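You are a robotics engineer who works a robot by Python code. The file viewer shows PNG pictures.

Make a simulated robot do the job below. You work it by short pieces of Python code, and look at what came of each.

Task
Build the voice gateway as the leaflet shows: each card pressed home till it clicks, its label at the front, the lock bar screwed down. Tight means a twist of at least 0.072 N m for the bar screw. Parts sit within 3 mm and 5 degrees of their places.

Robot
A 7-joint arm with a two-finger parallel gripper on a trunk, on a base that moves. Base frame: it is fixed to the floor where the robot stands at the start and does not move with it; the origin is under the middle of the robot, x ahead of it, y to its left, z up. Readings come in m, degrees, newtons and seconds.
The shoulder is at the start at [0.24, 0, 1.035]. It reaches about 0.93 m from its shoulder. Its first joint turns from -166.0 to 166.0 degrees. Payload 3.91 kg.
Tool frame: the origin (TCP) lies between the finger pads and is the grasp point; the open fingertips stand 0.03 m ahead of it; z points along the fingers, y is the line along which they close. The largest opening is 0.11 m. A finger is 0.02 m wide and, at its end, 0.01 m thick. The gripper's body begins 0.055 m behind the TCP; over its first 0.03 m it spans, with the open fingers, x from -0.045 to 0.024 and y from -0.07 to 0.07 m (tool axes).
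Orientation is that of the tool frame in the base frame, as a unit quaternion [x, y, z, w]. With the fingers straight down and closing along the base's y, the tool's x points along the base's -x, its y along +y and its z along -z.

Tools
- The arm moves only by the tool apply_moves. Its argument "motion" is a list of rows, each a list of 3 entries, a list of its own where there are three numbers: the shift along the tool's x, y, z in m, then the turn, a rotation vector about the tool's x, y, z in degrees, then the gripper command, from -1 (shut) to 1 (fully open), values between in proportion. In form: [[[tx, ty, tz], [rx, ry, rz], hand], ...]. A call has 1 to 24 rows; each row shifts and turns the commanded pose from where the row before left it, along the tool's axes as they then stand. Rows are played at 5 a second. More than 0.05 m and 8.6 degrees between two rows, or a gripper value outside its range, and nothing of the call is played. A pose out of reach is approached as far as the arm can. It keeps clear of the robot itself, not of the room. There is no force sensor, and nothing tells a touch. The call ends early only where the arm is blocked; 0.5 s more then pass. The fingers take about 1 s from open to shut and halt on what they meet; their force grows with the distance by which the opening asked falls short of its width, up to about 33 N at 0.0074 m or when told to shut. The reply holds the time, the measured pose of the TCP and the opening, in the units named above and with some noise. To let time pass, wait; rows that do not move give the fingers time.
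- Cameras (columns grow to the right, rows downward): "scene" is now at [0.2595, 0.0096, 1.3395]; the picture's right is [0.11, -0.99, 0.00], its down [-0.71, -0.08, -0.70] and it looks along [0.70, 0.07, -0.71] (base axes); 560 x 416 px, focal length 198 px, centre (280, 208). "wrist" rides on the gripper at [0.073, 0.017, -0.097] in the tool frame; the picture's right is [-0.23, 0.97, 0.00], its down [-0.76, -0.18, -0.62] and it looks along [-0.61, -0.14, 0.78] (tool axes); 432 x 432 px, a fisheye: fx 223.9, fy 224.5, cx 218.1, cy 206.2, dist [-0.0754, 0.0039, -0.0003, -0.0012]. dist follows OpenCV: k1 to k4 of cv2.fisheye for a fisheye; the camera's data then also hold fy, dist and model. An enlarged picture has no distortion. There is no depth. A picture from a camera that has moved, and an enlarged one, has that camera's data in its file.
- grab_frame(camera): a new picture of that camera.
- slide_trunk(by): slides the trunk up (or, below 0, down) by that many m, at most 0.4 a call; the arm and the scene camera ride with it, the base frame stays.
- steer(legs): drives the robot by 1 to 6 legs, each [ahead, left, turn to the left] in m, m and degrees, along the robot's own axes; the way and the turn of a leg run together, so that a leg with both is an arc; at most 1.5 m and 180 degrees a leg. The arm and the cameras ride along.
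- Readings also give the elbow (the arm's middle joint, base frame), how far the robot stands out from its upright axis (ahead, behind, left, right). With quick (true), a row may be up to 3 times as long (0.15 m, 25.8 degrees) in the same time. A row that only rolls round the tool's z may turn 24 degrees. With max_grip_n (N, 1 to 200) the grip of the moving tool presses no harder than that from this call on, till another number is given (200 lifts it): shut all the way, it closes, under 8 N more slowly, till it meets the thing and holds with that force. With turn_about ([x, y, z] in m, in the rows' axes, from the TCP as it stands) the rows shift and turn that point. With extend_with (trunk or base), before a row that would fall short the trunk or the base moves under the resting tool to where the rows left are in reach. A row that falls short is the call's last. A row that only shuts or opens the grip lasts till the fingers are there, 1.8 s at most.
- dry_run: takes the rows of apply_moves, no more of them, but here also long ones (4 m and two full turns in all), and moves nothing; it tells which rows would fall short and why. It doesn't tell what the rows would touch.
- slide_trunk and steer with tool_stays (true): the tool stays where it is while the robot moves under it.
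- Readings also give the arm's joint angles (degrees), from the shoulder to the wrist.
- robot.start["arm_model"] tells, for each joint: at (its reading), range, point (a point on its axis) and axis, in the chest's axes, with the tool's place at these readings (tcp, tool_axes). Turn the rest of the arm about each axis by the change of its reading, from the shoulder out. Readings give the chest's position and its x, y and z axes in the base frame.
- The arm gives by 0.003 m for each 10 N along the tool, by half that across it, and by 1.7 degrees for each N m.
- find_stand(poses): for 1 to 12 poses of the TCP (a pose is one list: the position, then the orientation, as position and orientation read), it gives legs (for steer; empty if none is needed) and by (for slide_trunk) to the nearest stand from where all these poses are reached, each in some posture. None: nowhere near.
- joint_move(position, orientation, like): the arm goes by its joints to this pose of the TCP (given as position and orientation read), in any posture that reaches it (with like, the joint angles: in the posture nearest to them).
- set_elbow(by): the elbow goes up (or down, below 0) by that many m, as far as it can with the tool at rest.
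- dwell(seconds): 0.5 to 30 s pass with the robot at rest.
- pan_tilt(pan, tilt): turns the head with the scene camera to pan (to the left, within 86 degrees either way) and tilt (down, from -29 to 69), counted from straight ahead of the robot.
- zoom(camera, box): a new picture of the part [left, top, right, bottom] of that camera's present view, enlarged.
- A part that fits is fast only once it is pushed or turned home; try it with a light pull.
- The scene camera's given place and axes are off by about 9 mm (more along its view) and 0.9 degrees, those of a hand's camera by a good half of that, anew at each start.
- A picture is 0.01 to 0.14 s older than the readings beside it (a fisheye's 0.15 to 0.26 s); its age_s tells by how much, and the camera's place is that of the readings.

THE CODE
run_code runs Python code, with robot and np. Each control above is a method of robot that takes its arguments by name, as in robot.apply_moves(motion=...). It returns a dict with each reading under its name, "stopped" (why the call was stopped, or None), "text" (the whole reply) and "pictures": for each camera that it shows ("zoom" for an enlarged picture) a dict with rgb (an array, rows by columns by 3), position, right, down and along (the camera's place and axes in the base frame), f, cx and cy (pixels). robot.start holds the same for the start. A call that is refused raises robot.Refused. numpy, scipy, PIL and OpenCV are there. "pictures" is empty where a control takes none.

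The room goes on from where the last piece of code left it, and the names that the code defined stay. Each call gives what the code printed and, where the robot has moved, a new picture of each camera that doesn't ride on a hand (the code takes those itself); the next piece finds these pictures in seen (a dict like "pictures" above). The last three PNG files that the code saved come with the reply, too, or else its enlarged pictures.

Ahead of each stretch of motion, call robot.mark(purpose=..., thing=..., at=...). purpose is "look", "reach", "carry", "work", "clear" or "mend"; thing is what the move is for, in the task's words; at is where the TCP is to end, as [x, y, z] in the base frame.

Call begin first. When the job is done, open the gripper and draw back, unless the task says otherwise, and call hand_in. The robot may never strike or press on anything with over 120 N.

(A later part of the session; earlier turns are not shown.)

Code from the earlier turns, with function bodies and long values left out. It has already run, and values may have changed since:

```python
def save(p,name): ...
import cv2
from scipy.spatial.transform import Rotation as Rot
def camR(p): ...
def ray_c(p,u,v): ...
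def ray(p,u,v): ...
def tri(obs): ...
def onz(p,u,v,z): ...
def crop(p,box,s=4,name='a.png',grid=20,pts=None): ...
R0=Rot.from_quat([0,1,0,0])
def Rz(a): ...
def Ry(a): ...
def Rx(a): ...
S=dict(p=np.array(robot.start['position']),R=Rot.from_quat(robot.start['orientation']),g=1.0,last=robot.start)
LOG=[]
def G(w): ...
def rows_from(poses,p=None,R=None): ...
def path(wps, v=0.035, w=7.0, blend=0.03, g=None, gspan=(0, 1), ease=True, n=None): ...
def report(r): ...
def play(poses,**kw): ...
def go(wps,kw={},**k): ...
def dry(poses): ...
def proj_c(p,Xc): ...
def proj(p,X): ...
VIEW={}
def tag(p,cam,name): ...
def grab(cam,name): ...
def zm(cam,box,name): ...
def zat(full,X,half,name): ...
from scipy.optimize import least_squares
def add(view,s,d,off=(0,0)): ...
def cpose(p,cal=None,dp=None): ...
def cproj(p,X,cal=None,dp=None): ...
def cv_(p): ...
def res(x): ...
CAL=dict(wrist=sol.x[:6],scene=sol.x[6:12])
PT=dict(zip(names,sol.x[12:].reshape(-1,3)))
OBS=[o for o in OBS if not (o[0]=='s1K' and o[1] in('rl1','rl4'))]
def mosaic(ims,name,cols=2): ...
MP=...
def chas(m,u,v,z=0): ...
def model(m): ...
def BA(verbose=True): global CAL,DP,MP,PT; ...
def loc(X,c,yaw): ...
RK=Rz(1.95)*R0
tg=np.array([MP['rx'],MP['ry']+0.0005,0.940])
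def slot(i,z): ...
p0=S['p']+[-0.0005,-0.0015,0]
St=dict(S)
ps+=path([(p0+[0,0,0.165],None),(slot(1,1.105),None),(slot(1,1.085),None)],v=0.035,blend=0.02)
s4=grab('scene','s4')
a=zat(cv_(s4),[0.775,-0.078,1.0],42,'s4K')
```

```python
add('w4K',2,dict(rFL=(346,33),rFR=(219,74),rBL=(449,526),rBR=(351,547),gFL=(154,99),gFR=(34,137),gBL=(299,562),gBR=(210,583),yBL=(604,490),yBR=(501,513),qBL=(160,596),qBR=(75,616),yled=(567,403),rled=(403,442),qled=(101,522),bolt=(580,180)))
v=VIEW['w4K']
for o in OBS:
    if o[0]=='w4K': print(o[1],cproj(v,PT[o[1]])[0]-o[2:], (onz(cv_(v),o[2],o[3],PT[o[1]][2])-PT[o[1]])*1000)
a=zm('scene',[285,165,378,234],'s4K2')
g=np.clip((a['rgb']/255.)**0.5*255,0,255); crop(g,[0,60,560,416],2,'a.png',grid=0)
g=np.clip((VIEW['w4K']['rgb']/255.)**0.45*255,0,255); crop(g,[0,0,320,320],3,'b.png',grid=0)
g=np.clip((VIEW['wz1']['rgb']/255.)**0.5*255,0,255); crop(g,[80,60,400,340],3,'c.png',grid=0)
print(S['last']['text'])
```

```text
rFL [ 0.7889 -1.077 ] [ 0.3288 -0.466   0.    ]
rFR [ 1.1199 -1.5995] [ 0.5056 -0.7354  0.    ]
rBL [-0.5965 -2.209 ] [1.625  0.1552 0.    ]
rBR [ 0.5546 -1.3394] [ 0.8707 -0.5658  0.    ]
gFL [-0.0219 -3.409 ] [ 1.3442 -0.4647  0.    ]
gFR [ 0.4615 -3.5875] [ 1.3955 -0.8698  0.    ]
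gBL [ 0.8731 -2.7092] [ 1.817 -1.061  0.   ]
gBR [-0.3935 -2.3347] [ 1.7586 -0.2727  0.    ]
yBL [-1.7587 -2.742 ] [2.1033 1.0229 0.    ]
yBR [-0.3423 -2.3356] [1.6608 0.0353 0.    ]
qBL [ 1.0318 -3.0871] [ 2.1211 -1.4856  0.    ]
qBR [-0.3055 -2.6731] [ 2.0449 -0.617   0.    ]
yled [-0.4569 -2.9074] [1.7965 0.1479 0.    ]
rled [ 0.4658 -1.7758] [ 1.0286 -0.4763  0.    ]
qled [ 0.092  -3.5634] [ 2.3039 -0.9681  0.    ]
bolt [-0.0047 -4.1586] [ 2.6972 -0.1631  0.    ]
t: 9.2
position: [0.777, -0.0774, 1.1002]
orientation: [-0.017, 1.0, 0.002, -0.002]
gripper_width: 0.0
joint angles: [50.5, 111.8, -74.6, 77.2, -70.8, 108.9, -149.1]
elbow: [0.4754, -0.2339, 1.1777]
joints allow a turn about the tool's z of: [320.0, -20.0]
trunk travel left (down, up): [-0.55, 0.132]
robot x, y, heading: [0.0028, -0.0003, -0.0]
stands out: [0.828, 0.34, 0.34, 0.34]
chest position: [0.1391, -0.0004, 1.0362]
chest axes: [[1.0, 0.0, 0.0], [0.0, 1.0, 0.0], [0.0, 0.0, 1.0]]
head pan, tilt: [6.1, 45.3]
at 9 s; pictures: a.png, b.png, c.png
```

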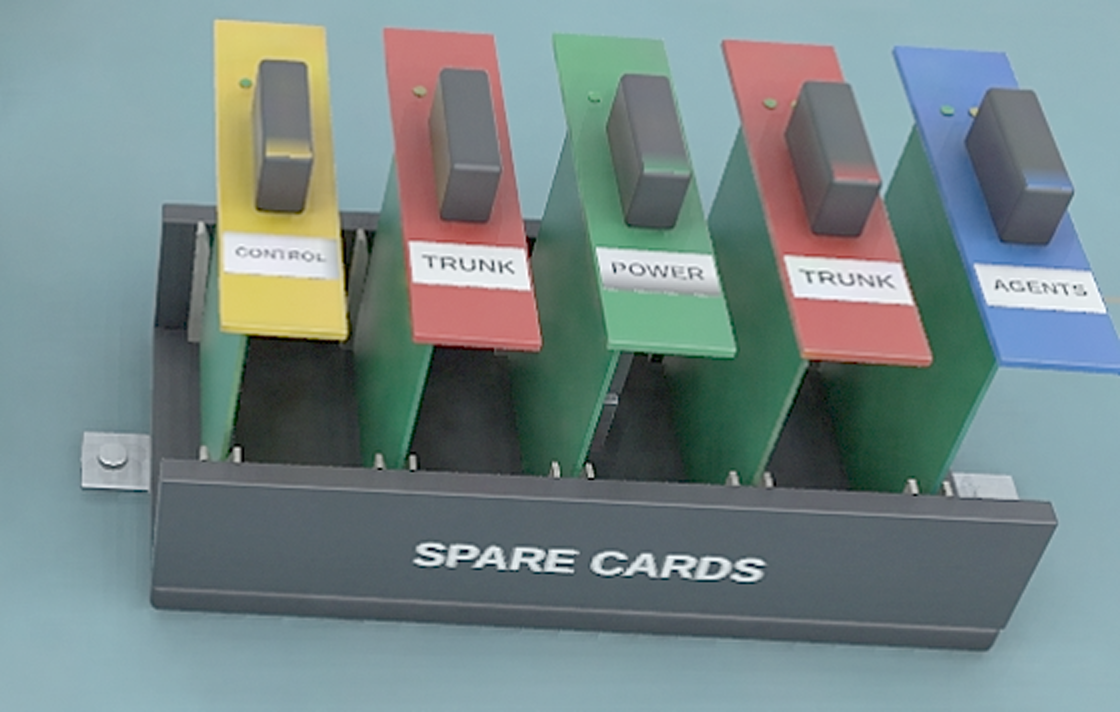

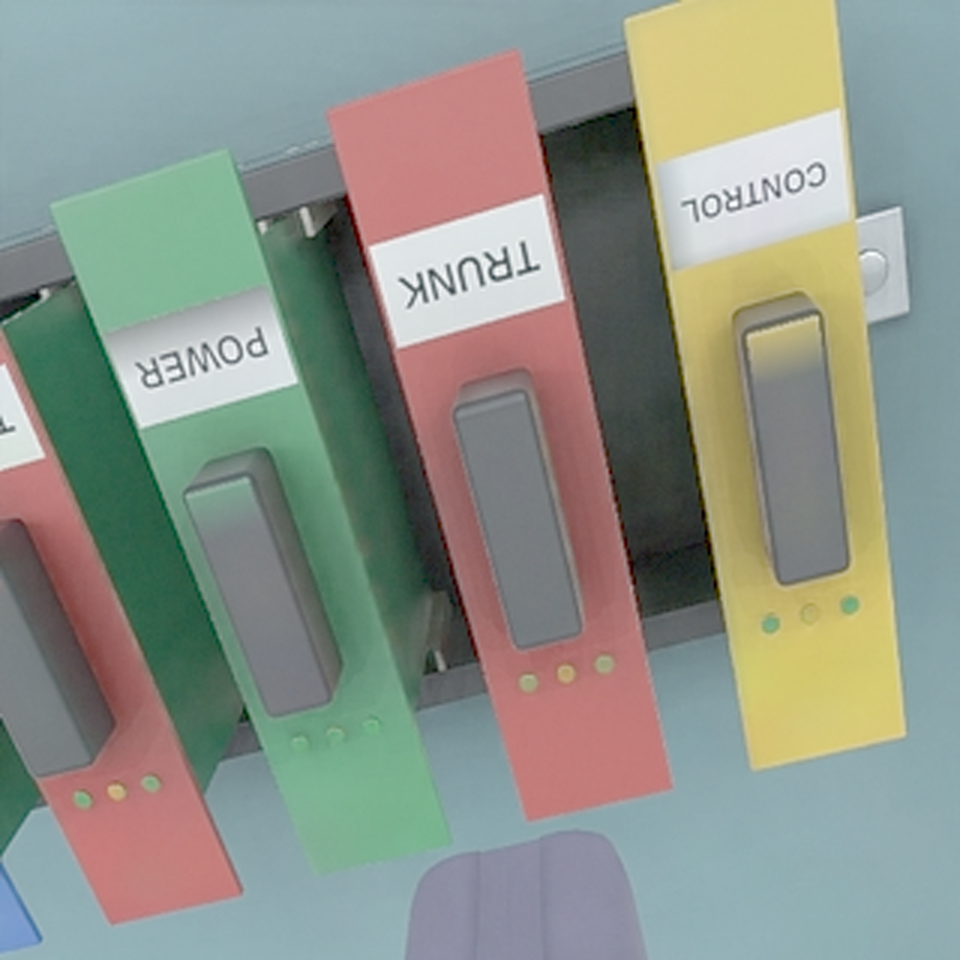

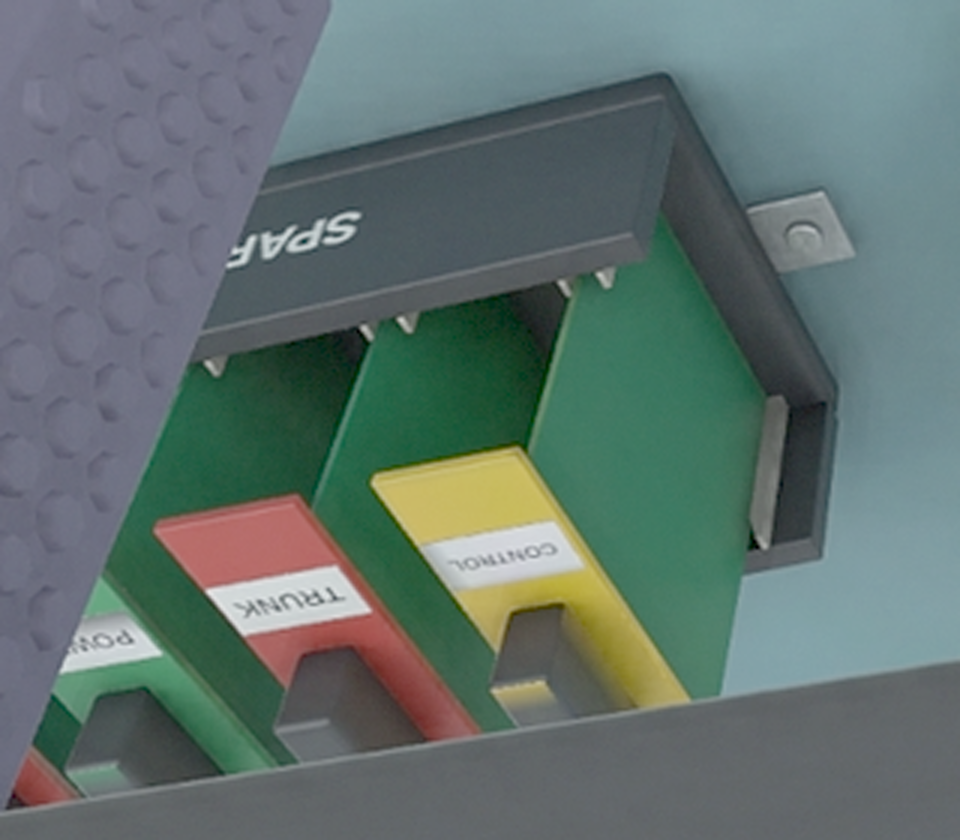

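```python
# re-base my record of the commanded pose on the exact start orientation
Ra=Rot.from_quat(robot.start['orientation']); pa=np.array(robot.start['position']); Rt=Rot.from_matrix(np.array(robot.start['arm_model']['tool_axes']).T)
dR=Rt*Ra.inv(); print(dR.as_rotvec(degrees=True))
for p,q,r in LOG:
    pc=pa+dR.apply(p-pa); print(((np.array(r['position'])-pc)*1000).round(1),(Rot.from_quat(r['orientation'])*(dR*Rot.from_quat(q)).inv()).as_rotvec(degrees=True).round(2),r['chest position'])
S['p']=pa+dR.apply(S['p']-pa); S['R']=dR*S['R']
RK=Rz(2.2)*R0
tg=np.array([MP['rx']-0.0005,MP['ry']+0.0008,0.9385])
robot.mark(purpose='mend',thing='red TRUNK card',at=list(tg))
go([(tg+[0,0,0.05],RK),(tg+[0,0,0.008],RK)],v=0.025,blend=0.01,g=G(0.03),gspan=(0,0.3))
w5=grab('wrist','w5')
a=zm('wrist',[150,70,310,230],'w5K'); crop(a,[0,0,432,432],2,'a.png',grid=40)
```

```text
[0.1203 0.0802 0.1261]
[-1.   0.8  1. ] [-0.12  0.03  0.22] [0.1403, -0.0008, 1.0343]
[-0.4 -2.1 -0.5] [-0.12 -0.08  0.15] [0.1391, -0.0004, 1.0362]
[ 1.2  0.5 -0.9] [-0.12  0.03  0.44] [0.1391, -0.0004, 1.0362]
[ 1.2  0.8 -0.8] [-0.01  0.04 -0.13] [0.1391, -0.0004, 1.0362]
[-0.9  0.5 -0.8] [ 0.1   0.15 -0.13] [0.1391, -0.0004, 1.0362]
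t 11.2 stop None pos [ 0.7731 -0.077   0.9451] d(mm) [-4.3 -0.1 -1.4] drot [ 0.11  0.12 -0.02] w 0.0302 q [55.1, 99.9, -82.9, 91.8, -79.6, 96.7, -144.1]
at 11 s; pictures: scene, a.png
```

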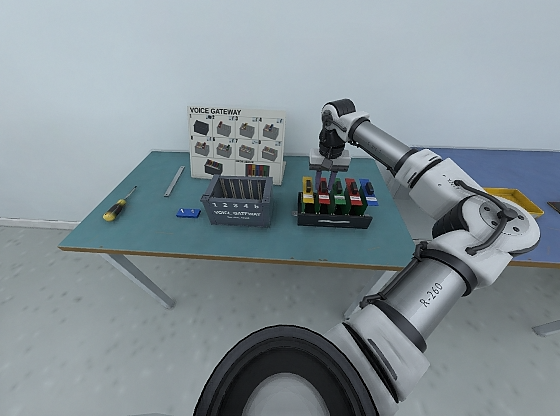

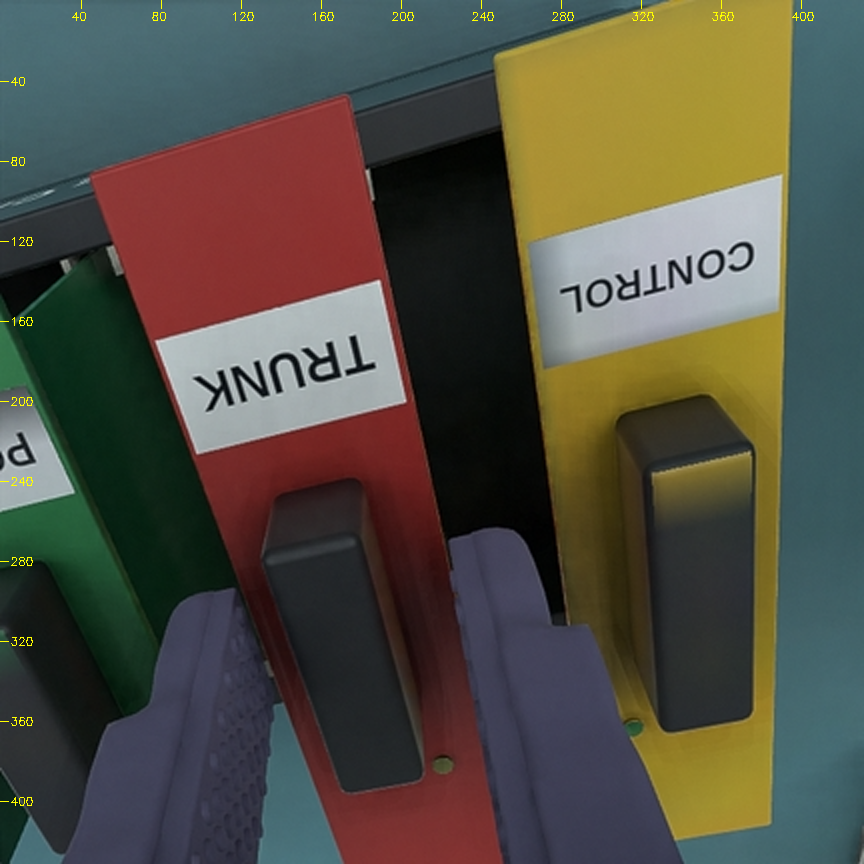

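```python
r=robot.dwell(seconds=1.0); S['last']=r; LOG.append((S['p'].copy(),S['R'].as_quat(),{k:v for k,v in r.items() if k!='pictures'})); report(r); print(r['text'])
w5b=grab('wrist','w5b'); print(w5['position'],w5b['position'],w5['along'],w5b['along'])
a=zm('wrist',[150,70,310,230],'w5bK')
def shift(a,b,box):
    l,t,r_,bb=box; A=cv2.cvtColor(a['rgb'].astype(np.uint8),cv2.COLOR_RGB2GRAY).astype(np.float32)[t:bb,l:r_]; B=cv2.cvtColor(b['rgb'].astype(np.uint8),cv2.COLOR_RGB2GRAY).astype(np.float32)[t:bb,l:r_]
    W=np.eye(2,3,dtype=np.float32); cc,W=cv2.findTransformECC(A,B,W,cv2.MOTION_TRANSLATION); return W[:,2],cc
print(shift(VIEW['w5K'],VIEW['w5bK'],[60,120,220,240]))
```

```text
t 12.2 stop None pos [ 0.7731 -0.0771  0.9455] d(mm) [-4.3 -0.2 -1. ] drot [ 0.11  0.12 -0.02] w 0.0302 q [55.1, 99.9, -82.9, 91.7, -79.6, 96.7, -144.2]
t: 12.2
position: [0.7731, -0.0771, 0.9455]
orientation: [-0.019, 1.0, 0.001, -0.001]
gripper_width: 0.0302
joint angles: [55.1, 99.9, -82.9, 91.7, -79.6, 96.7, -144.2]
elbow: [0.4704, -0.2717, 1.1012]
trunk travel left (down, up): [-0.55, 0.132]
robot x, y, heading: [0.0028, -0.0003, -0.0]
stands out: [0.825, 0.34, 0.34, 0.34]
chest position: [0.1391, -0.0004, 1.0362]
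chest axes: [[1.0, 0.0, 0.0], [0.0, 1.0, 0.0], [0.0, 0.0, 1.0]]
head pan, tilt: [6.1, 45.3]
[ 0.7002 -0.0644  1.0423] [ 0.7002 -0.0645  1.0427] [ 0.6103 -0.1183 -0.7833] [ 0.6103 -0.1185 -0.7832]
(array([1.9249, 1.9174], dtype=float32), 0.9943002240486988)
at 12 s; pictures: scene, 071_zoom.png
```

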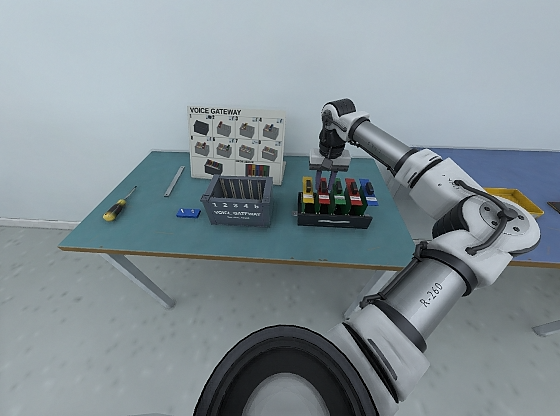

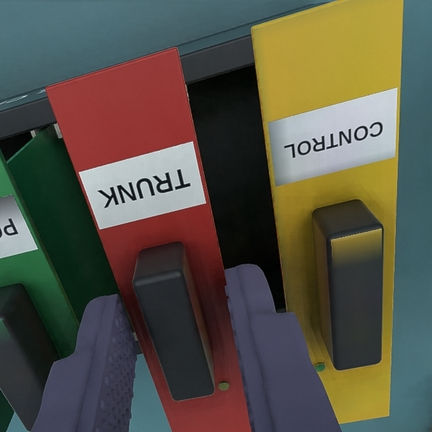

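```python
AM=robot.start['arm_model']
def fk(q,chest=None):
    chest=np.array(S['last']['chest position']) if chest is None else np.array(chest)
    Rm=np.eye(3); t=np.zeros(3); pts=[];axs=[]
    for i in range(7):
        a=np.array(AM['axis'][i]); a=a/np.linalg.norm(a); p=np.array(AM['point'][i])
        pts.append(Rm@p+t); axs.append(Rm@a)
        Q=Rot.from_rotvec(a*np.radians(q[i]-AM['at'][i])).as_matrix()
        t=t+Rm@(p-Q@p); Rm=Rm@Q
    X=Rm@np.array(AM['tcp'])+t; RT=Rm@np.array(AM['tool_axes']).T
    J=np.array([np.r_[np.cross(a,X-p),a] for a,p in zip(axs,pts)]).T
    return X+chest,RT,J,np.array(pts)+chest
qprev=np.array(robot.start['joint angles'])
for i,(p,q,r) in enumerate(LOG):
    qq=np.array(r['joint angles']); X,RT,J,_=fk(qq,r['chest position'])
    if i<5: pc=pa+dR.apply(p-pa); Rc=dR*Rot.from_quat(q)
    else: pc=p;Rc=Rot.from_quat(q)
    e=np.r_[np.array(r['position'])-pc,(Rot.from_quat(r['orientation'])*Rc.inv()).as_rotvec()]
    print(i,'fk-read',((X-r['position'])*1000).round(1),'err',(e[:3]*1000).round(1),'dq err',np.degrees(np.linalg.pinv(J)@e).round(2),'moved',(qq-qprev).round(1)); qprev=qq
```

```text
0 fk-read [-0.3 -0.8 -1. ] err [-1.   0.8  1. ] dq err [-0.09  0.13  0.11  0.04  0.15  0.13 -0.02] moved [ 28.7   0.9 -20.6 -11.5 -15.2  -8.7 -50. ]
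1 fk-read [-1.4 -0.5  1.2] err [-0.4 -2.1 -0.5] dq err [ 0.26 -0.03 -0.02  0.15 -0.15 -0.04 -0.3 ] moved [ -1.4  -7.  -15.6 -20.3 -15.3  -5.4 -27.9]
2 fk-read [-1.4 -1.3  0.8] err [ 1.2  0.5 -0.9] dq err [-0.25 -0.04 -0.14 -0.24 -0.14  0.01 -0.46] moved [-0.4 -3.7 -3.7  1.5 -3.6 -3.8  1.1]
3 fk-read [-1.2 -2.4  0.7] err [ 1.2  0.8 -0.8] dq err [-0.25 -0.04 -0.11 -0.25 -0.06 -0.03  0.1 ] moved [ 0.1  0.   0.   0.   0.  -0.1  0.4]
4 fk-read [-0.7 -1.3  0.4] err [-0.9  0.5 -0.8] dq err [ 0.08 -0.08  0.02  0.21  0.16  0.01  0.29] moved [ -3.9  11.9   9.4 -13.7   9.1  13.1  -4.7]
5 fk-read [-0.5 -1.3  0.3] err [-4.3 -0.1 -1.4] dq err [ 0.59 -0.14  0.07  0.98  0.14 -0.07  0.41] moved [  4.6 -11.9  -8.3  14.6  -8.8 -12.2   5. ]
6 fk-read [-0.1 -1.6  0. ] err [-4.3 -0.2 -1. ] dq err [ 0.6  -0.11  0.1   0.96  0.17 -0.04  0.4 ] moved [ 0.   0.   0.  -0.1  0.   0.  -0.1]
at 12 s; pictures: none, as the robot has not moved
```

```python
from scipy.ndimage import map_coordinates, gaussian_filter
def _img(p):
    if '_f' not in p: p['_f']=np.stack([gaussian_filter(np.sqrt(np.asarray(p['rgb'],float)[:,:,k]+4),0.7) for k in range(3)])
    return p['_f']
def edge_search(p,uv,nrm,rad,thr=0.25):
    I=_img(p); ts=np.arange(-rad-1,rad+1.01,0.25); tan=np.c_[-nrm[:,1],nrm[:,0]]
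    prof=0
    for o in (-1.5,0,1.5):
        U=uv[:,None,0]+ts[None]*nrm[:,None,0]+o*tan[:,None,0]; V=uv[:,None,1]+ts[None]*nrm[:,None,1]+o*tan[:,None,1]
        prof=prof+np.stack([map_coordinates(I[k],[V,U],order=1,mode='nearest') for k in range(3)])/3
    g=np.linalg.norm(prof[:,:,4:]-prof[:,:,:-4],axis=0); tt=ts[2:-2]
    gw=g*np.exp(-0.5*(tt/(rad*1.2))**2)[None]
    i=gw.argmax(1); ok=(i>1)&(i<len(tt)-2)&(g[np.arange(len(i)),i]>thr)
    i=np.clip(i,2,len(tt)-3); ar=np.arange(len(i)); a,b,c=g[ar,i-2],g[ar,i],g[ar,i+2]
    t=tt[i]+np.clip(0.5*(a-c)/np.minimum(a-2*b+c,-1e-6),-1,1)*0.5
    H,W=I.shape[1:]; ok&=(uv[:,0]>3)&(uv[:,0]<W-4)&(uv[:,1]>3)&(uv[:,1]<H-4)
    return t,ok
def fingermask(p,uv):
    rgb=np.asarray(p['rgb'],float); 
    if '_m' not in p:
        s=cv2.GaussianBlur(rgb,(0,0),1.5); r,g,b=s[...,0],s[...,1],s[...,2]
        m=((r>g*1.0)&(b>r*1.18)&(b>g*1.25)&(b<r*1.9)).astype(np.uint8)
        m=cv2.morphologyEx(m,cv2.MORPH_OPEN,np.ones((5,5),np.uint8)); p['_m']=cv2.dilate(m,np.ones((9,9),np.uint8))
    H,W=p['_m'].shape; return p['_m'][np.clip(uv[:,1].round().astype(int),0,H-1),np.clip(uv[:,0].round().astype(int),0,W-1)]>0
def efit(views,segf,x0,sig,rads=(10,6,3,2),ns=14,draw=None,camf=None,scale=2,quiet=False):
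    x0=np.array(x0,float); sig=np.array(sig,float); x=x0.copy(); fr=np.linspace(0.08,0.92,ns)
    views=[VIEW[v] if isinstance(v,str) else v for v in views]
    def pts(x,p):
        sg=np.array(segf(x,p)); P=(sg[:,None,0]*(1-fr)[None,:,None]+sg[:,None,1]*fr[None,:,None]).reshape(-1,3)
        D=np.repeat(sg[:,1]-sg[:,0],ns,0); return P,D/np.linalg.norm(D,axis=1)[:,None]
    pj=lambda p,P: cproj(p,P,CAL,{})
    for rad in rads:
        M=[]
        for p in views:
            P,D=pts(x,p); uv=pj(p,P); d=pj(p,P+D*1e-4)-uv; d/=np.linalg.norm(d,axis=1)[:,None]; n=np.c_[-d[:,1],d[:,0]]
            t,ok=edge_search(p,uv,n,rad); ok&=~fingermask(p,uv); M.append((uv+n*t[:,None],n,ok))
        def res(y):
            r=[(((pj(p,pts(x0+y*sig,p)[0])-m)*n).sum(1))[ok]/max(0.5,rad/5) for p,(m,n,ok) in zip(views,M)]
            r=np.concatenate(r); r=np.sign(r)*np.sqrt(np.log1p(r*r))
            return np.r_[r,y]
        sol=least_squares(res,(x-x0)/sig); x=x0+sol.x*sig
    rr=np.concatenate([(((pj(p,pts(x,p)[0])-m)*n).sum(1))[ok] for p,(m,n,ok) in zip(views,M)])
    sd=np.sqrt(np.diag(np.linalg.inv(sol.jac.T@sol.jac)))*sig
    if not quiet: print('efit n',len(rr),'of',sum(len(m[2]) for m in M),'med',np.median(np.abs(rr)).round(2),'sd',sd)
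    if draw:
        ims=[]
        for p in views:
            H,W=p['rgb'].shape[:2]; c=crop(p,[0,0,W,H],scale,None,grid=0)
            for a,b in segf(x,p):
                uv=pj(p,np.linspace(a,b,8)); cv2.polylines(c,[np.round(((uv+.5)*scale-.5)*8).astype(np.int32)],False,(0,255,255),1,cv2.LINE_AA,3)
            ims.append(c)
        mosaic(ims,draw,cols=min(2,len(ims)))
    return x
CM=dict(L=0.132,W=0.0325,l0=-0.0465,l1=-0.031,lw=0.031,lz=0.0003,HL=0.044,HW=0.014,HH=0.022)
def rect(u0,u1,v0,v1,z): 
    c=[(u0,v0,z),(u1,v0,z),(u1,v1,z),(u0,v1,z)]; return [(c[i],c[(i+1)%4]) for i in range(4)]
def cardsegs(m=None,handle=False):
    m=m or CM
    s=rect(-m['L']/2,m['L']/2,-m['W']/2,m['W']/2,0)
    lb=rect(m['l0'],m['l1'],-m['lw']/2,m['lw']/2,m['lz']); s+=[lb[1],lb[3]]
    if handle: s+=rect(-m['HL']/2,m['HL']/2,-m['HW']/2,m['HW']/2,m['HH'])
    return np.array(s,float)
def place(sg,x):
    R=Rot.from_euler('xyz',x[3:6],degrees=True); return R.apply(sg.reshape(-1,3)).reshape(-1,2,3)+x[:3]
zm('wrist',[160,60,320,220],'w5bA')
def sf(x,p):
    m=dict(CM,l0=x[6],l1=x[7],W=x[8]); return place(cardsegs(m),x)
xr=efit(['w2A','w2K'],sf,[MP['rx'],MP['ry'],0.906,0,0,2.2,-0.0465,-0.031,0.0325],[.003,.003,.0005,1,1,1,.002,.002,.0005],draw='a.png'); print(xr)
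CM.update(l0=xr[6],l1=xr[7])
xr=efit(['w5bK'],lambda x,p:place(cardsegs(),x),[MP['rx'],MP['ry'],0.906,0,0,2.2],[.003,.003,.002,1,1,1],draw='b.png'); print(xr)
xy=efit(['w5bA'],lambda x,p:place(cardsegs(),x),[MP['yx'],MP['yy'],0.906,0,0,2.2],[.003,.003,.002,1,1,1]); print(xy)
```

```text
efit n 118 of 168 med 0.06 sd [0.0001 0.     0.0004 0.4606 0.3103 0.0646 0.0001 0.0001 0.0001]
[ 0.7769 -0.0776  0.9065  1.3658 -0.0121  2.3625 -0.0459 -0.0298  0.0331]
efit n 65 of 84 med 0.14 sd [0.     0.0001 0.0002 0.5429 0.4303 0.0715]
[ 0.7772 -0.0777  0.9073  0.2261  0.3711  2.0803]
efit n 64 of 84 med 0.17 sd [0.     0.0001 0.0003 0.6663 0.4321 0.1568]
[ 0.7757 -0.0276  0.9077  2.1034  0.4142  2.5745]
at 12 s; pictures: a.png, b.png
```

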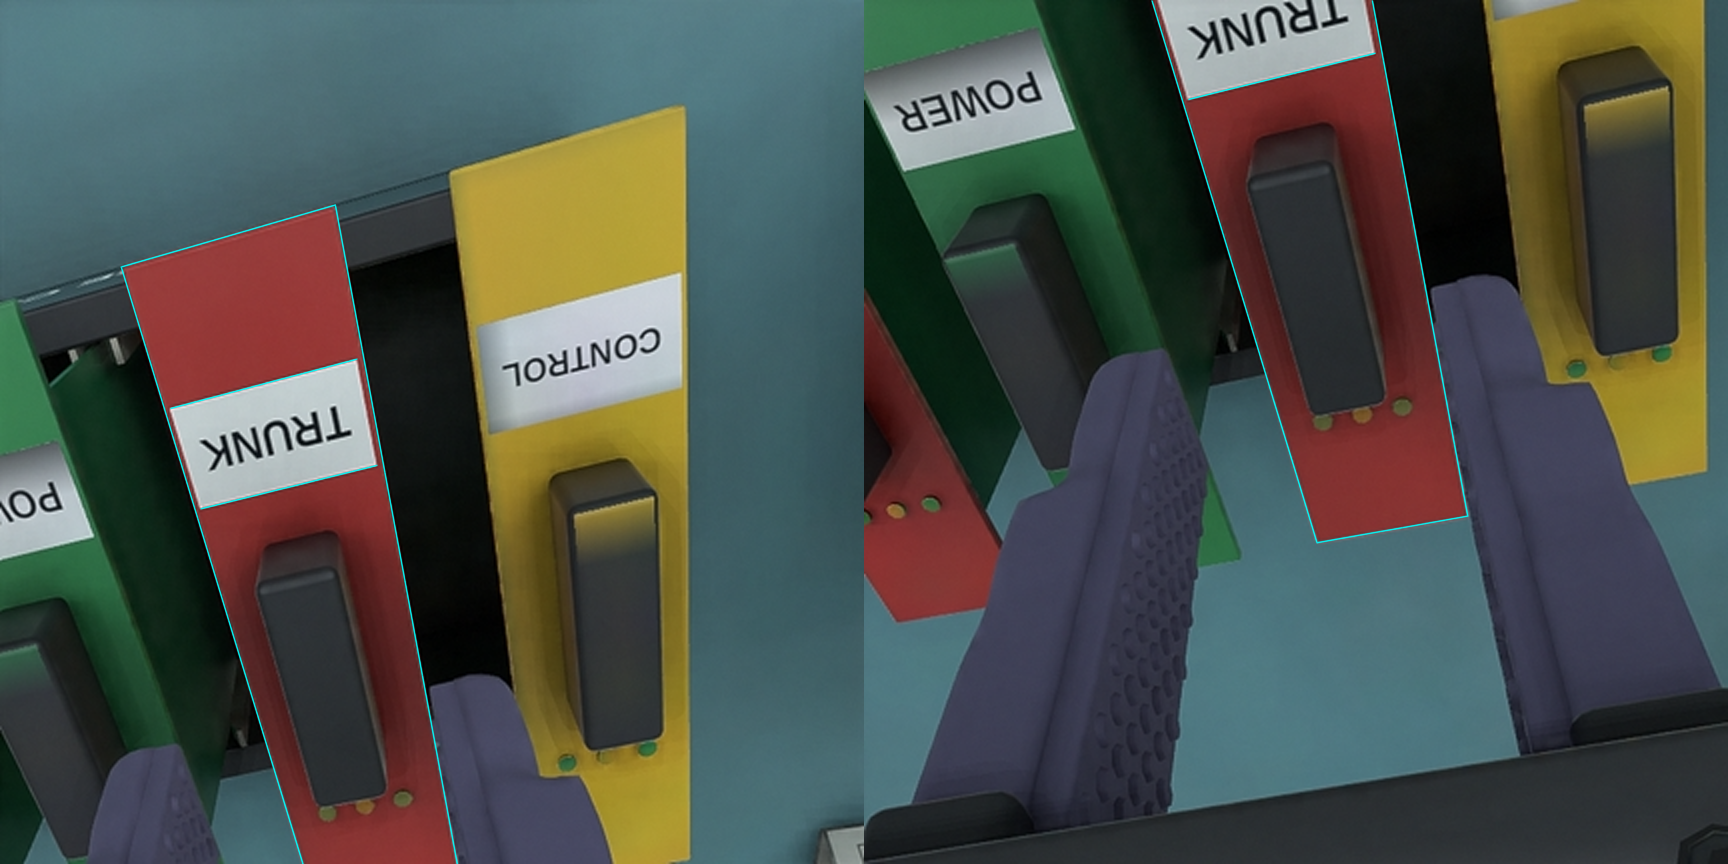

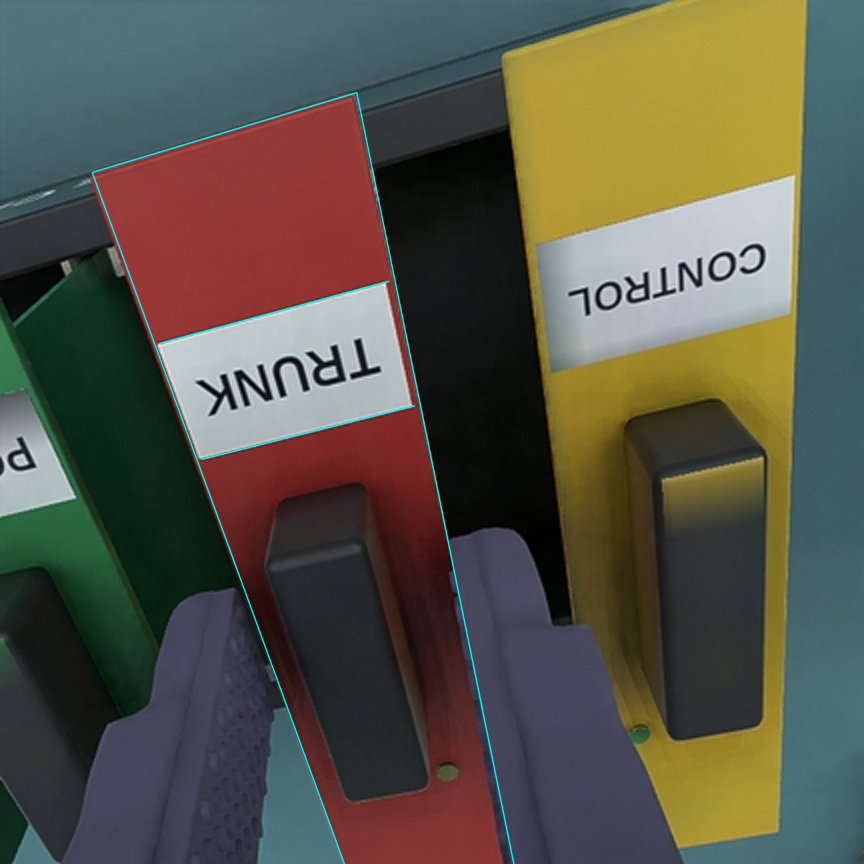

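```python
CM['W']=0.033
ws=[v for v in VIEW.values() if v['cam']=='wrist' and v.get('model')=='fisheye']
MOUNT=Rot.concatenate([Rot.from_quat(v['tq']).inv()*Rot.from_matrix(camR(v)) for v in ws]).mean()
MPOS=np.mean([Rot.from_quat(v['tq']).inv().apply(v['position']-v['tp']) for v in ws],0); print(MOUNT.as_matrix().T,MPOS)
def meas():
    p=robot.grab_frame(camera='wrist')['pictures']['wrist']
    return np.array(S['last']['position']),Rot.from_matrix(camR(p))*MOUNT.inv()
def sync(): S['p'],S['R']=meas()
def eul(R): return (R*R0.inv()).as_euler('xyz',degrees=True).round(2)
def hold(n=1,g=None): return [(S['p'],S['R'],S['g'] if g is None else g)]*n
def tail(ps,n=2): return ps+[ps[-1]]*n
sync(); print(S['p'],eul(S['R']))
tg=np.array([0.7772,-0.0757,0.9385])
play(tail(path([(tg,RK)],n=3),1))
play(hold(1,-1.0))
zm('wrist',[150,70,310,230],'w6K')
robot.mark(purpose='carry',thing='red TRUNK card',at=list(slot(1,0.94)))
play(tail(path([(tg+[0,0,0.006],RK)],n=3),1))
zm('wrist',[150,70,310,230],'w7K')
mosaic([crop(VIEW[v],[0,0,432,432],2,None,grid=0) for v in ('w6K','w7K')],'a.png')
print(shift(VIEW['w6K'],VIEW['w7K'],[60,120,220,240]))
```

```text
[[-0.2279  0.9737  0.0004]
 [-0.7619 -0.1781 -0.6228]
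 [-0.6063 -0.1422  0.7824]] [ 0.073   0.0159 -0.0977]
[ 0.7731 -0.0771  0.9455] [0.09 0.06 2.12]
t 13.1 stop None pos [ 0.7814 -0.0762  0.9386] d(mm) [ 4.2 -0.5  0.1] drot [ 0.11  0.12 -0.02] w 0.0302 q [54.0, 99.5, -83.6, 90.3, -80.2, 96.4, -144.7]
t 13.9 stop None pos [ 0.7812 -0.076   0.9389] d(mm) [ 4.  -0.3  0.4] drot [ 0.23 -0.11  0.21] w 0.0132 q [54.2, 99.4, -83.5, 90.6, -80.4, 96.1, -144.9]
t 15.1 stop None pos [ 0.7801 -0.0771  0.9457] d(mm) [ 2.9 -1.4  1.2] drot [ 0.12 -0.23  0.09] w 0.0131 q [54.3, 99.9, -83.1, 90.6, -80.0, 96.5, -144.9]
(array([-0.0018, -0.0004], dtype=float32), 0.9997834881197395)
at 15 s; pictures: scene, a.png
```

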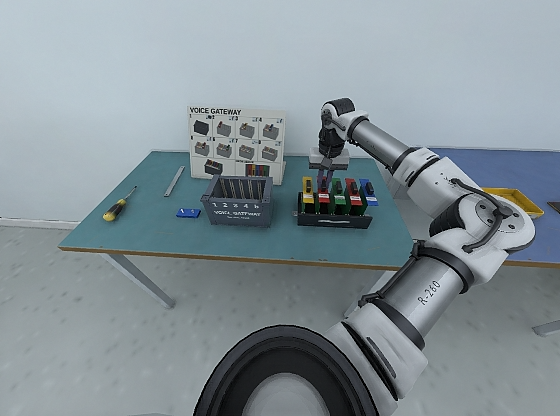

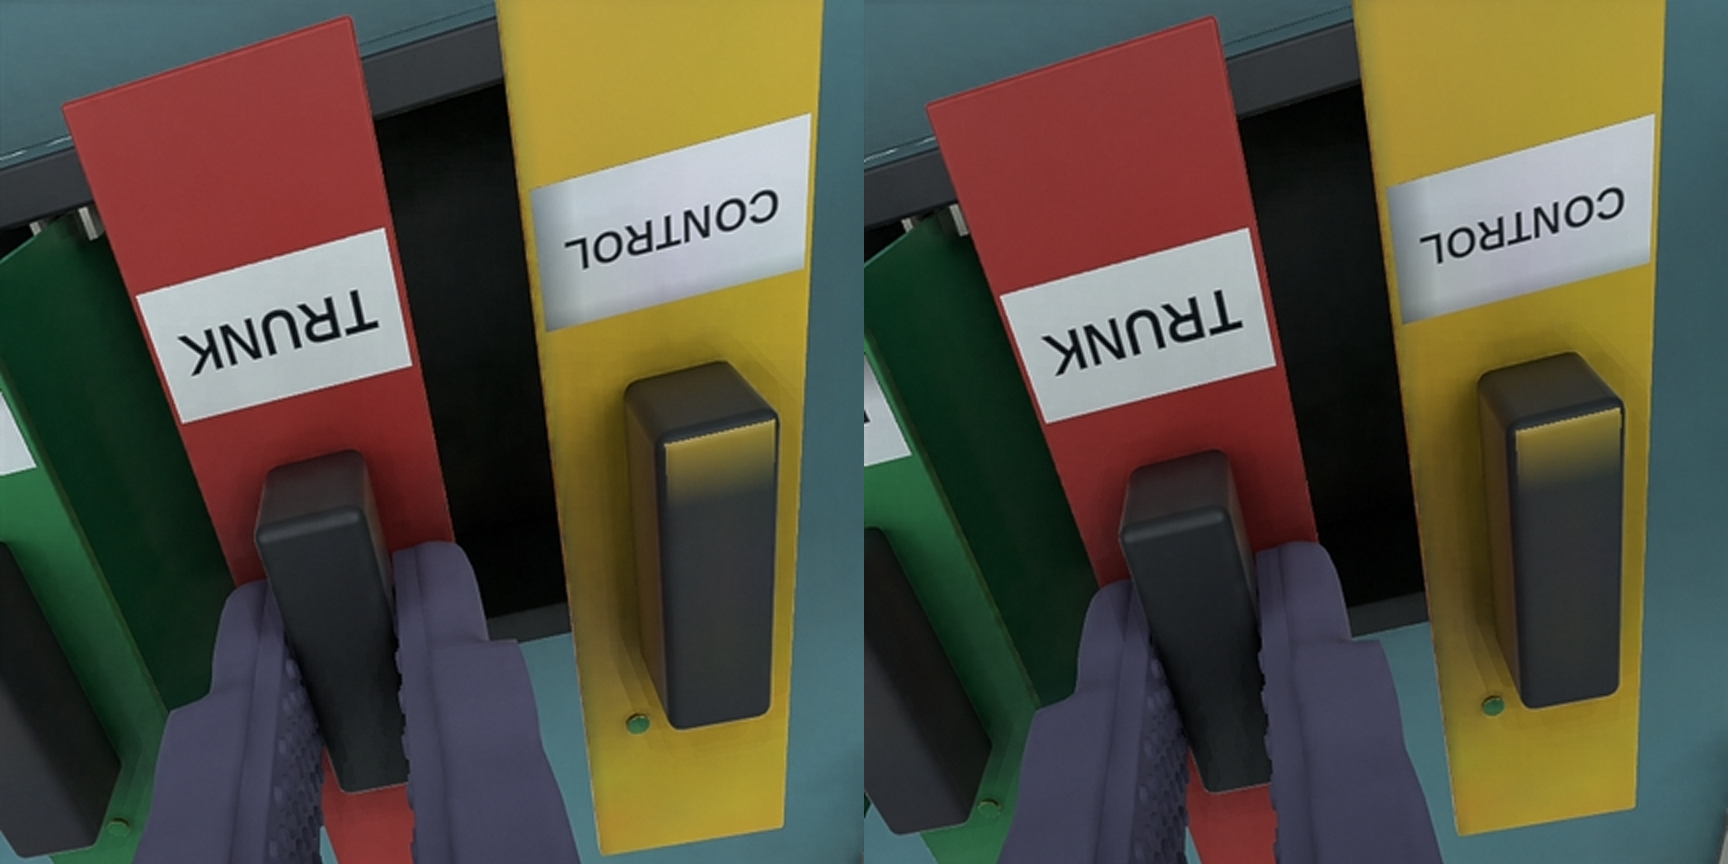

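```python
S['p']=np.array([0.7815,-0.0755,0.9455])+[0,-0.0003,-0.0004]; S['R']=RK
p0=S['p'].copy()
play(path([(p0+[0,0,0.024],RK)],n=5,ease=False))
zm('wrist',[150,70,310,230],'w8K'); sh,cc=shift(VIEW['w6K'],VIEW['w8K'],[60,120,220,240]); print(sh,cc)
if np.linalg.norm(sh)<1.5:
    play(path([(p0+[0,0,0.054],RK)],n=6,ease=False))
    zm('wrist',[150,70,310,230],'w9K'); print(shift(VIEW['w6K'],VIEW['w9K'],[60,120,220,240]))
s9=grab('scene','s9'); a=zat(cv_(s9),[0.76,-0.078,0.9],42,'s9K'); crop(a,[0,0,560,416],2,'b.png',grid=0)
```

```text
t 16.5 stop None pos [ 0.781  -0.0753  0.9687] d(mm) [-0.5  0.5 -0.4] drot [ 0.12 -0.11  0.21] w 0.0131 q [53.7, 101.7, -81.5, 89.1, -78.4, 98.4, -145.3]
[-0.0822  0.0147] 0.9993177657760661
t 18.0 stop None pos [ 0.7817 -0.0751  0.9987] d(mm) [ 0.2  0.7 -0.4] drot [ 0.12 -0.11  0.21] w 0.0131 q [53.0, 103.8, -79.6, 86.8, -76.4, 100.7, -146.1]
(array([-0.1812,  0.0144], dtype=float32), 0.9965155927686037)
at 18 s; pictures: scene, b.png
```

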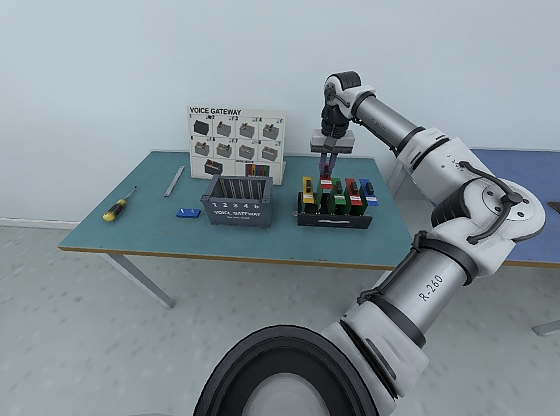

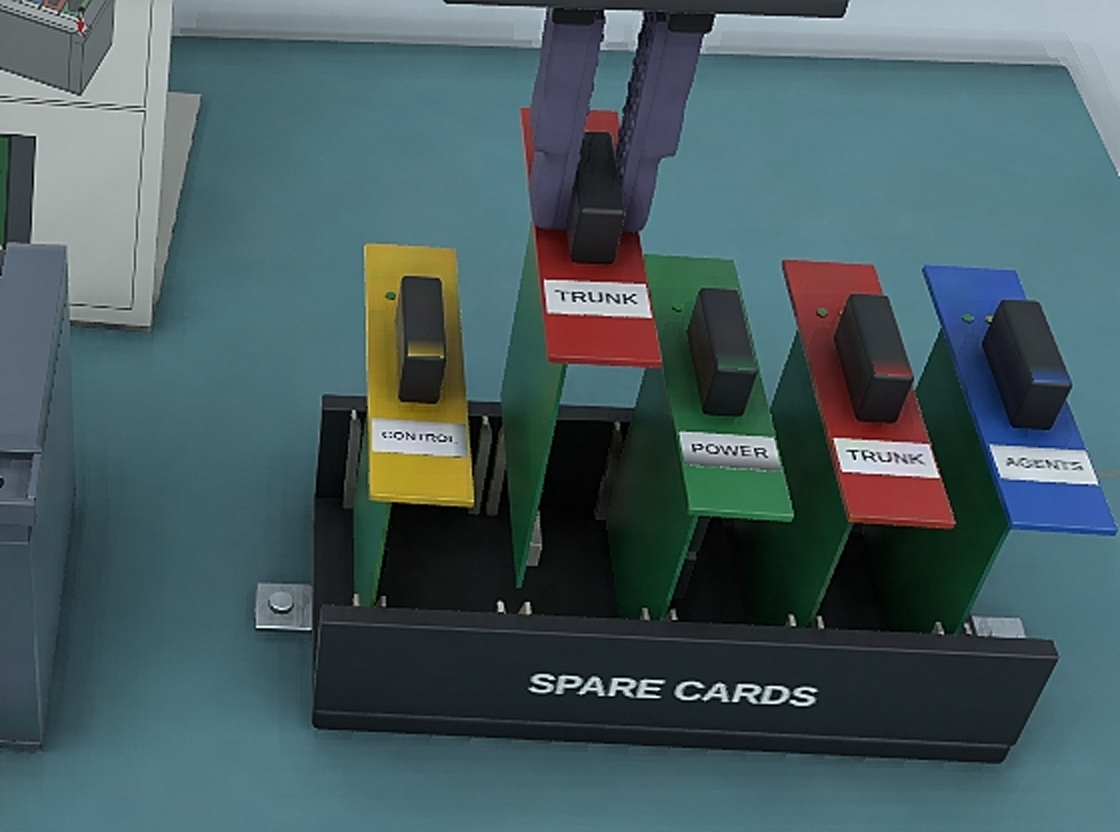

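```python
def toolpose(p):
    return p['tp'],Rot.from_matrix(camR(p))*MOUNT.inv()
def inhand(views,x0=None,draw=None,quiet=False):
    p=VIEW[views[0]]; tp,TR=toolpose(p); B=TR*R0.inv()
    x0=np.array([0,0,-0.0315,0,0,0]) if x0 is None else x0
    sf=lambda x,p: B.apply(place(cardsegs(),x).reshape(-1,3)).reshape(-1,2,3)+tp
    return efit(views,sf,x0,[.004,.001,.003,0.3,1,1],rads=(16,8,4,2),draw=draw,quiet=quiet)
H=inhand(['w9K'],np.array([-0.004,0,-0.0315,0,0,0])); print('in hand',H)
RC=Rz(np.degrees(MP['cyaw']))*R0
tg=slot(1,1.075); tg[:2]-=Rz(2.3).apply(H[:3])[:2]
ps=path([(S['p']*[1,1,0]+[0,0,1.10],RC),(tg*[1,1,0]+[0,0,1.10],RC),(tg,RC)],v=0.03,blend=0.02)
play(tail(ps,2))
w10=grab('wrist','w10'); s10=grab('scene','s10')
a=zm('wrist',[150,70,310,230],'w10K'); print(shift(VIEW['w6K'],a,[60,120,220,240]))
crop(w10,[0,0,432,432],2,'a.png',grid=0)
a=zat(cv_(s10),[0.74,0.25,0.95],42,'s10C'); crop(a,[0,0,560,416],2,'b.png',grid=0)
```

```text
efit n 56 of 84 med 0.1 sd [0.     0.0001 0.0003 0.2737 0.4208 0.0889]
in hand [-0.0033  0.0004 -0.0315 -0.0246  0.3494 -0.2078]
t 22.2 stop None pos [0.7568 0.2717 1.0734] d(mm) [ 0.7 -0.3 -1.6] drot [ 0.12 -0.11  0.11] w 0.0131 q [10.0, 114.3, -84.7, 69.1, -68.7, 102.9, -119.7]
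(array([-0.1255,  0.0679], dtype=float32), 0.9712850579501316)
at 22 s; pictures: scene, a.png, b.png
```

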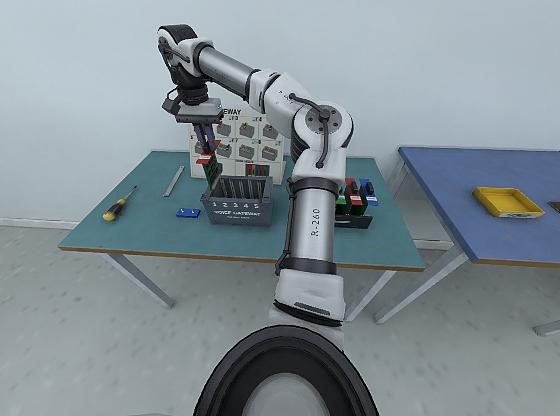

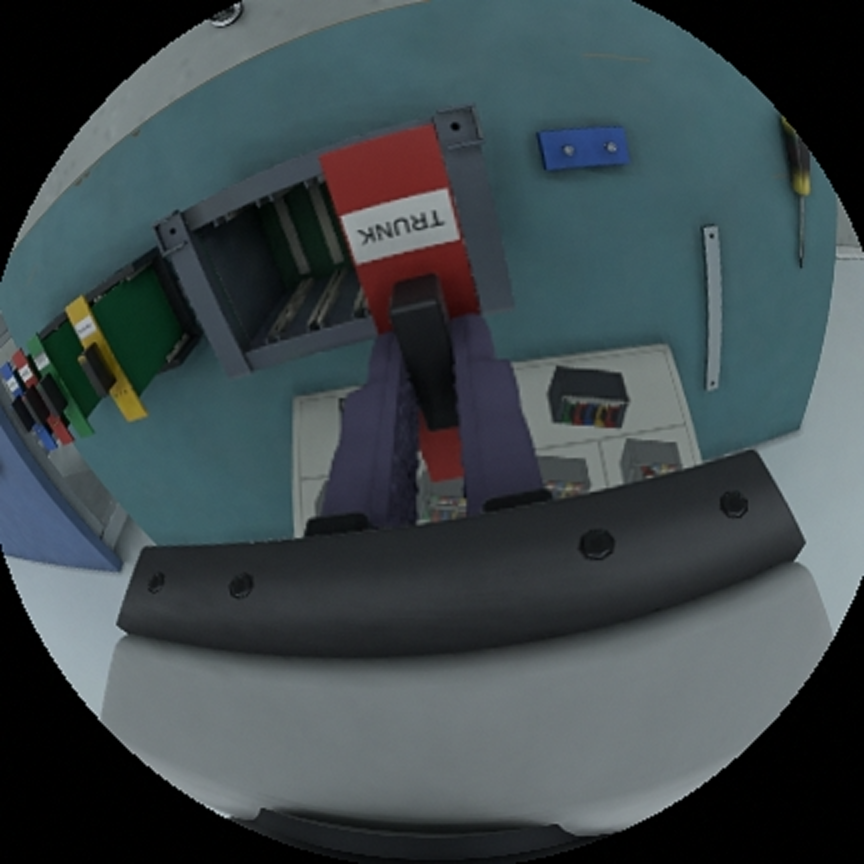

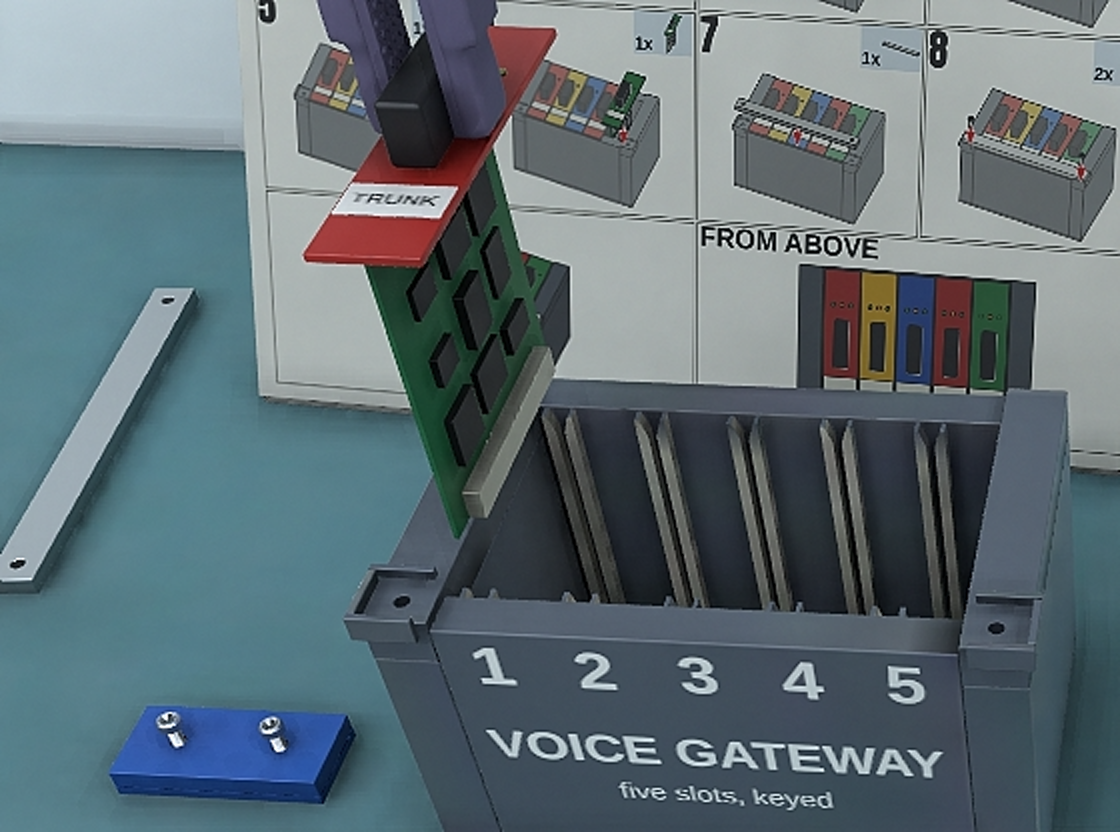

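```python
zm('wrist',[205,35,335,165],'w10L'); zm('wrist',[65,70,205,210],'w10R'); zm('wrist',[205,40,277,112],'w10hL'); zm('wrist',[60,85,132,157],'w10hR')
zm('wrist',[256,38,328,110],'w10S'); zm('wrist',[310,100,410,205],'w10B'); zm('wrist',[355,40,432,145],'w10D')
zat(cv_(s10),[0.74,0.24,0.92],35,'s10C2'); zat(cv_(s10),[0.76,0.66,0.79],35,'s10D'); zat(cv_(s10),[0.9,0.56,0.79],35,'s10B'); zat(cv_(s10),[0.72,0.41,0.8],35,'s10S')
mosaic([crop(VIEW[v],[0,0,432,432],2,None,grid=40) for v in ('w10L','w10R')],'a.png')
mosaic([crop(VIEW[v],[0,0,432,432],2,None,grid=40) for v in ('w10hL','w10hR')],'b.png')
crop(VIEW['s10C2'],[0,0,560,416],2,'c.png',grid=40);
```

```text
at 22 s; pictures: a.png, b.png, c.png
```

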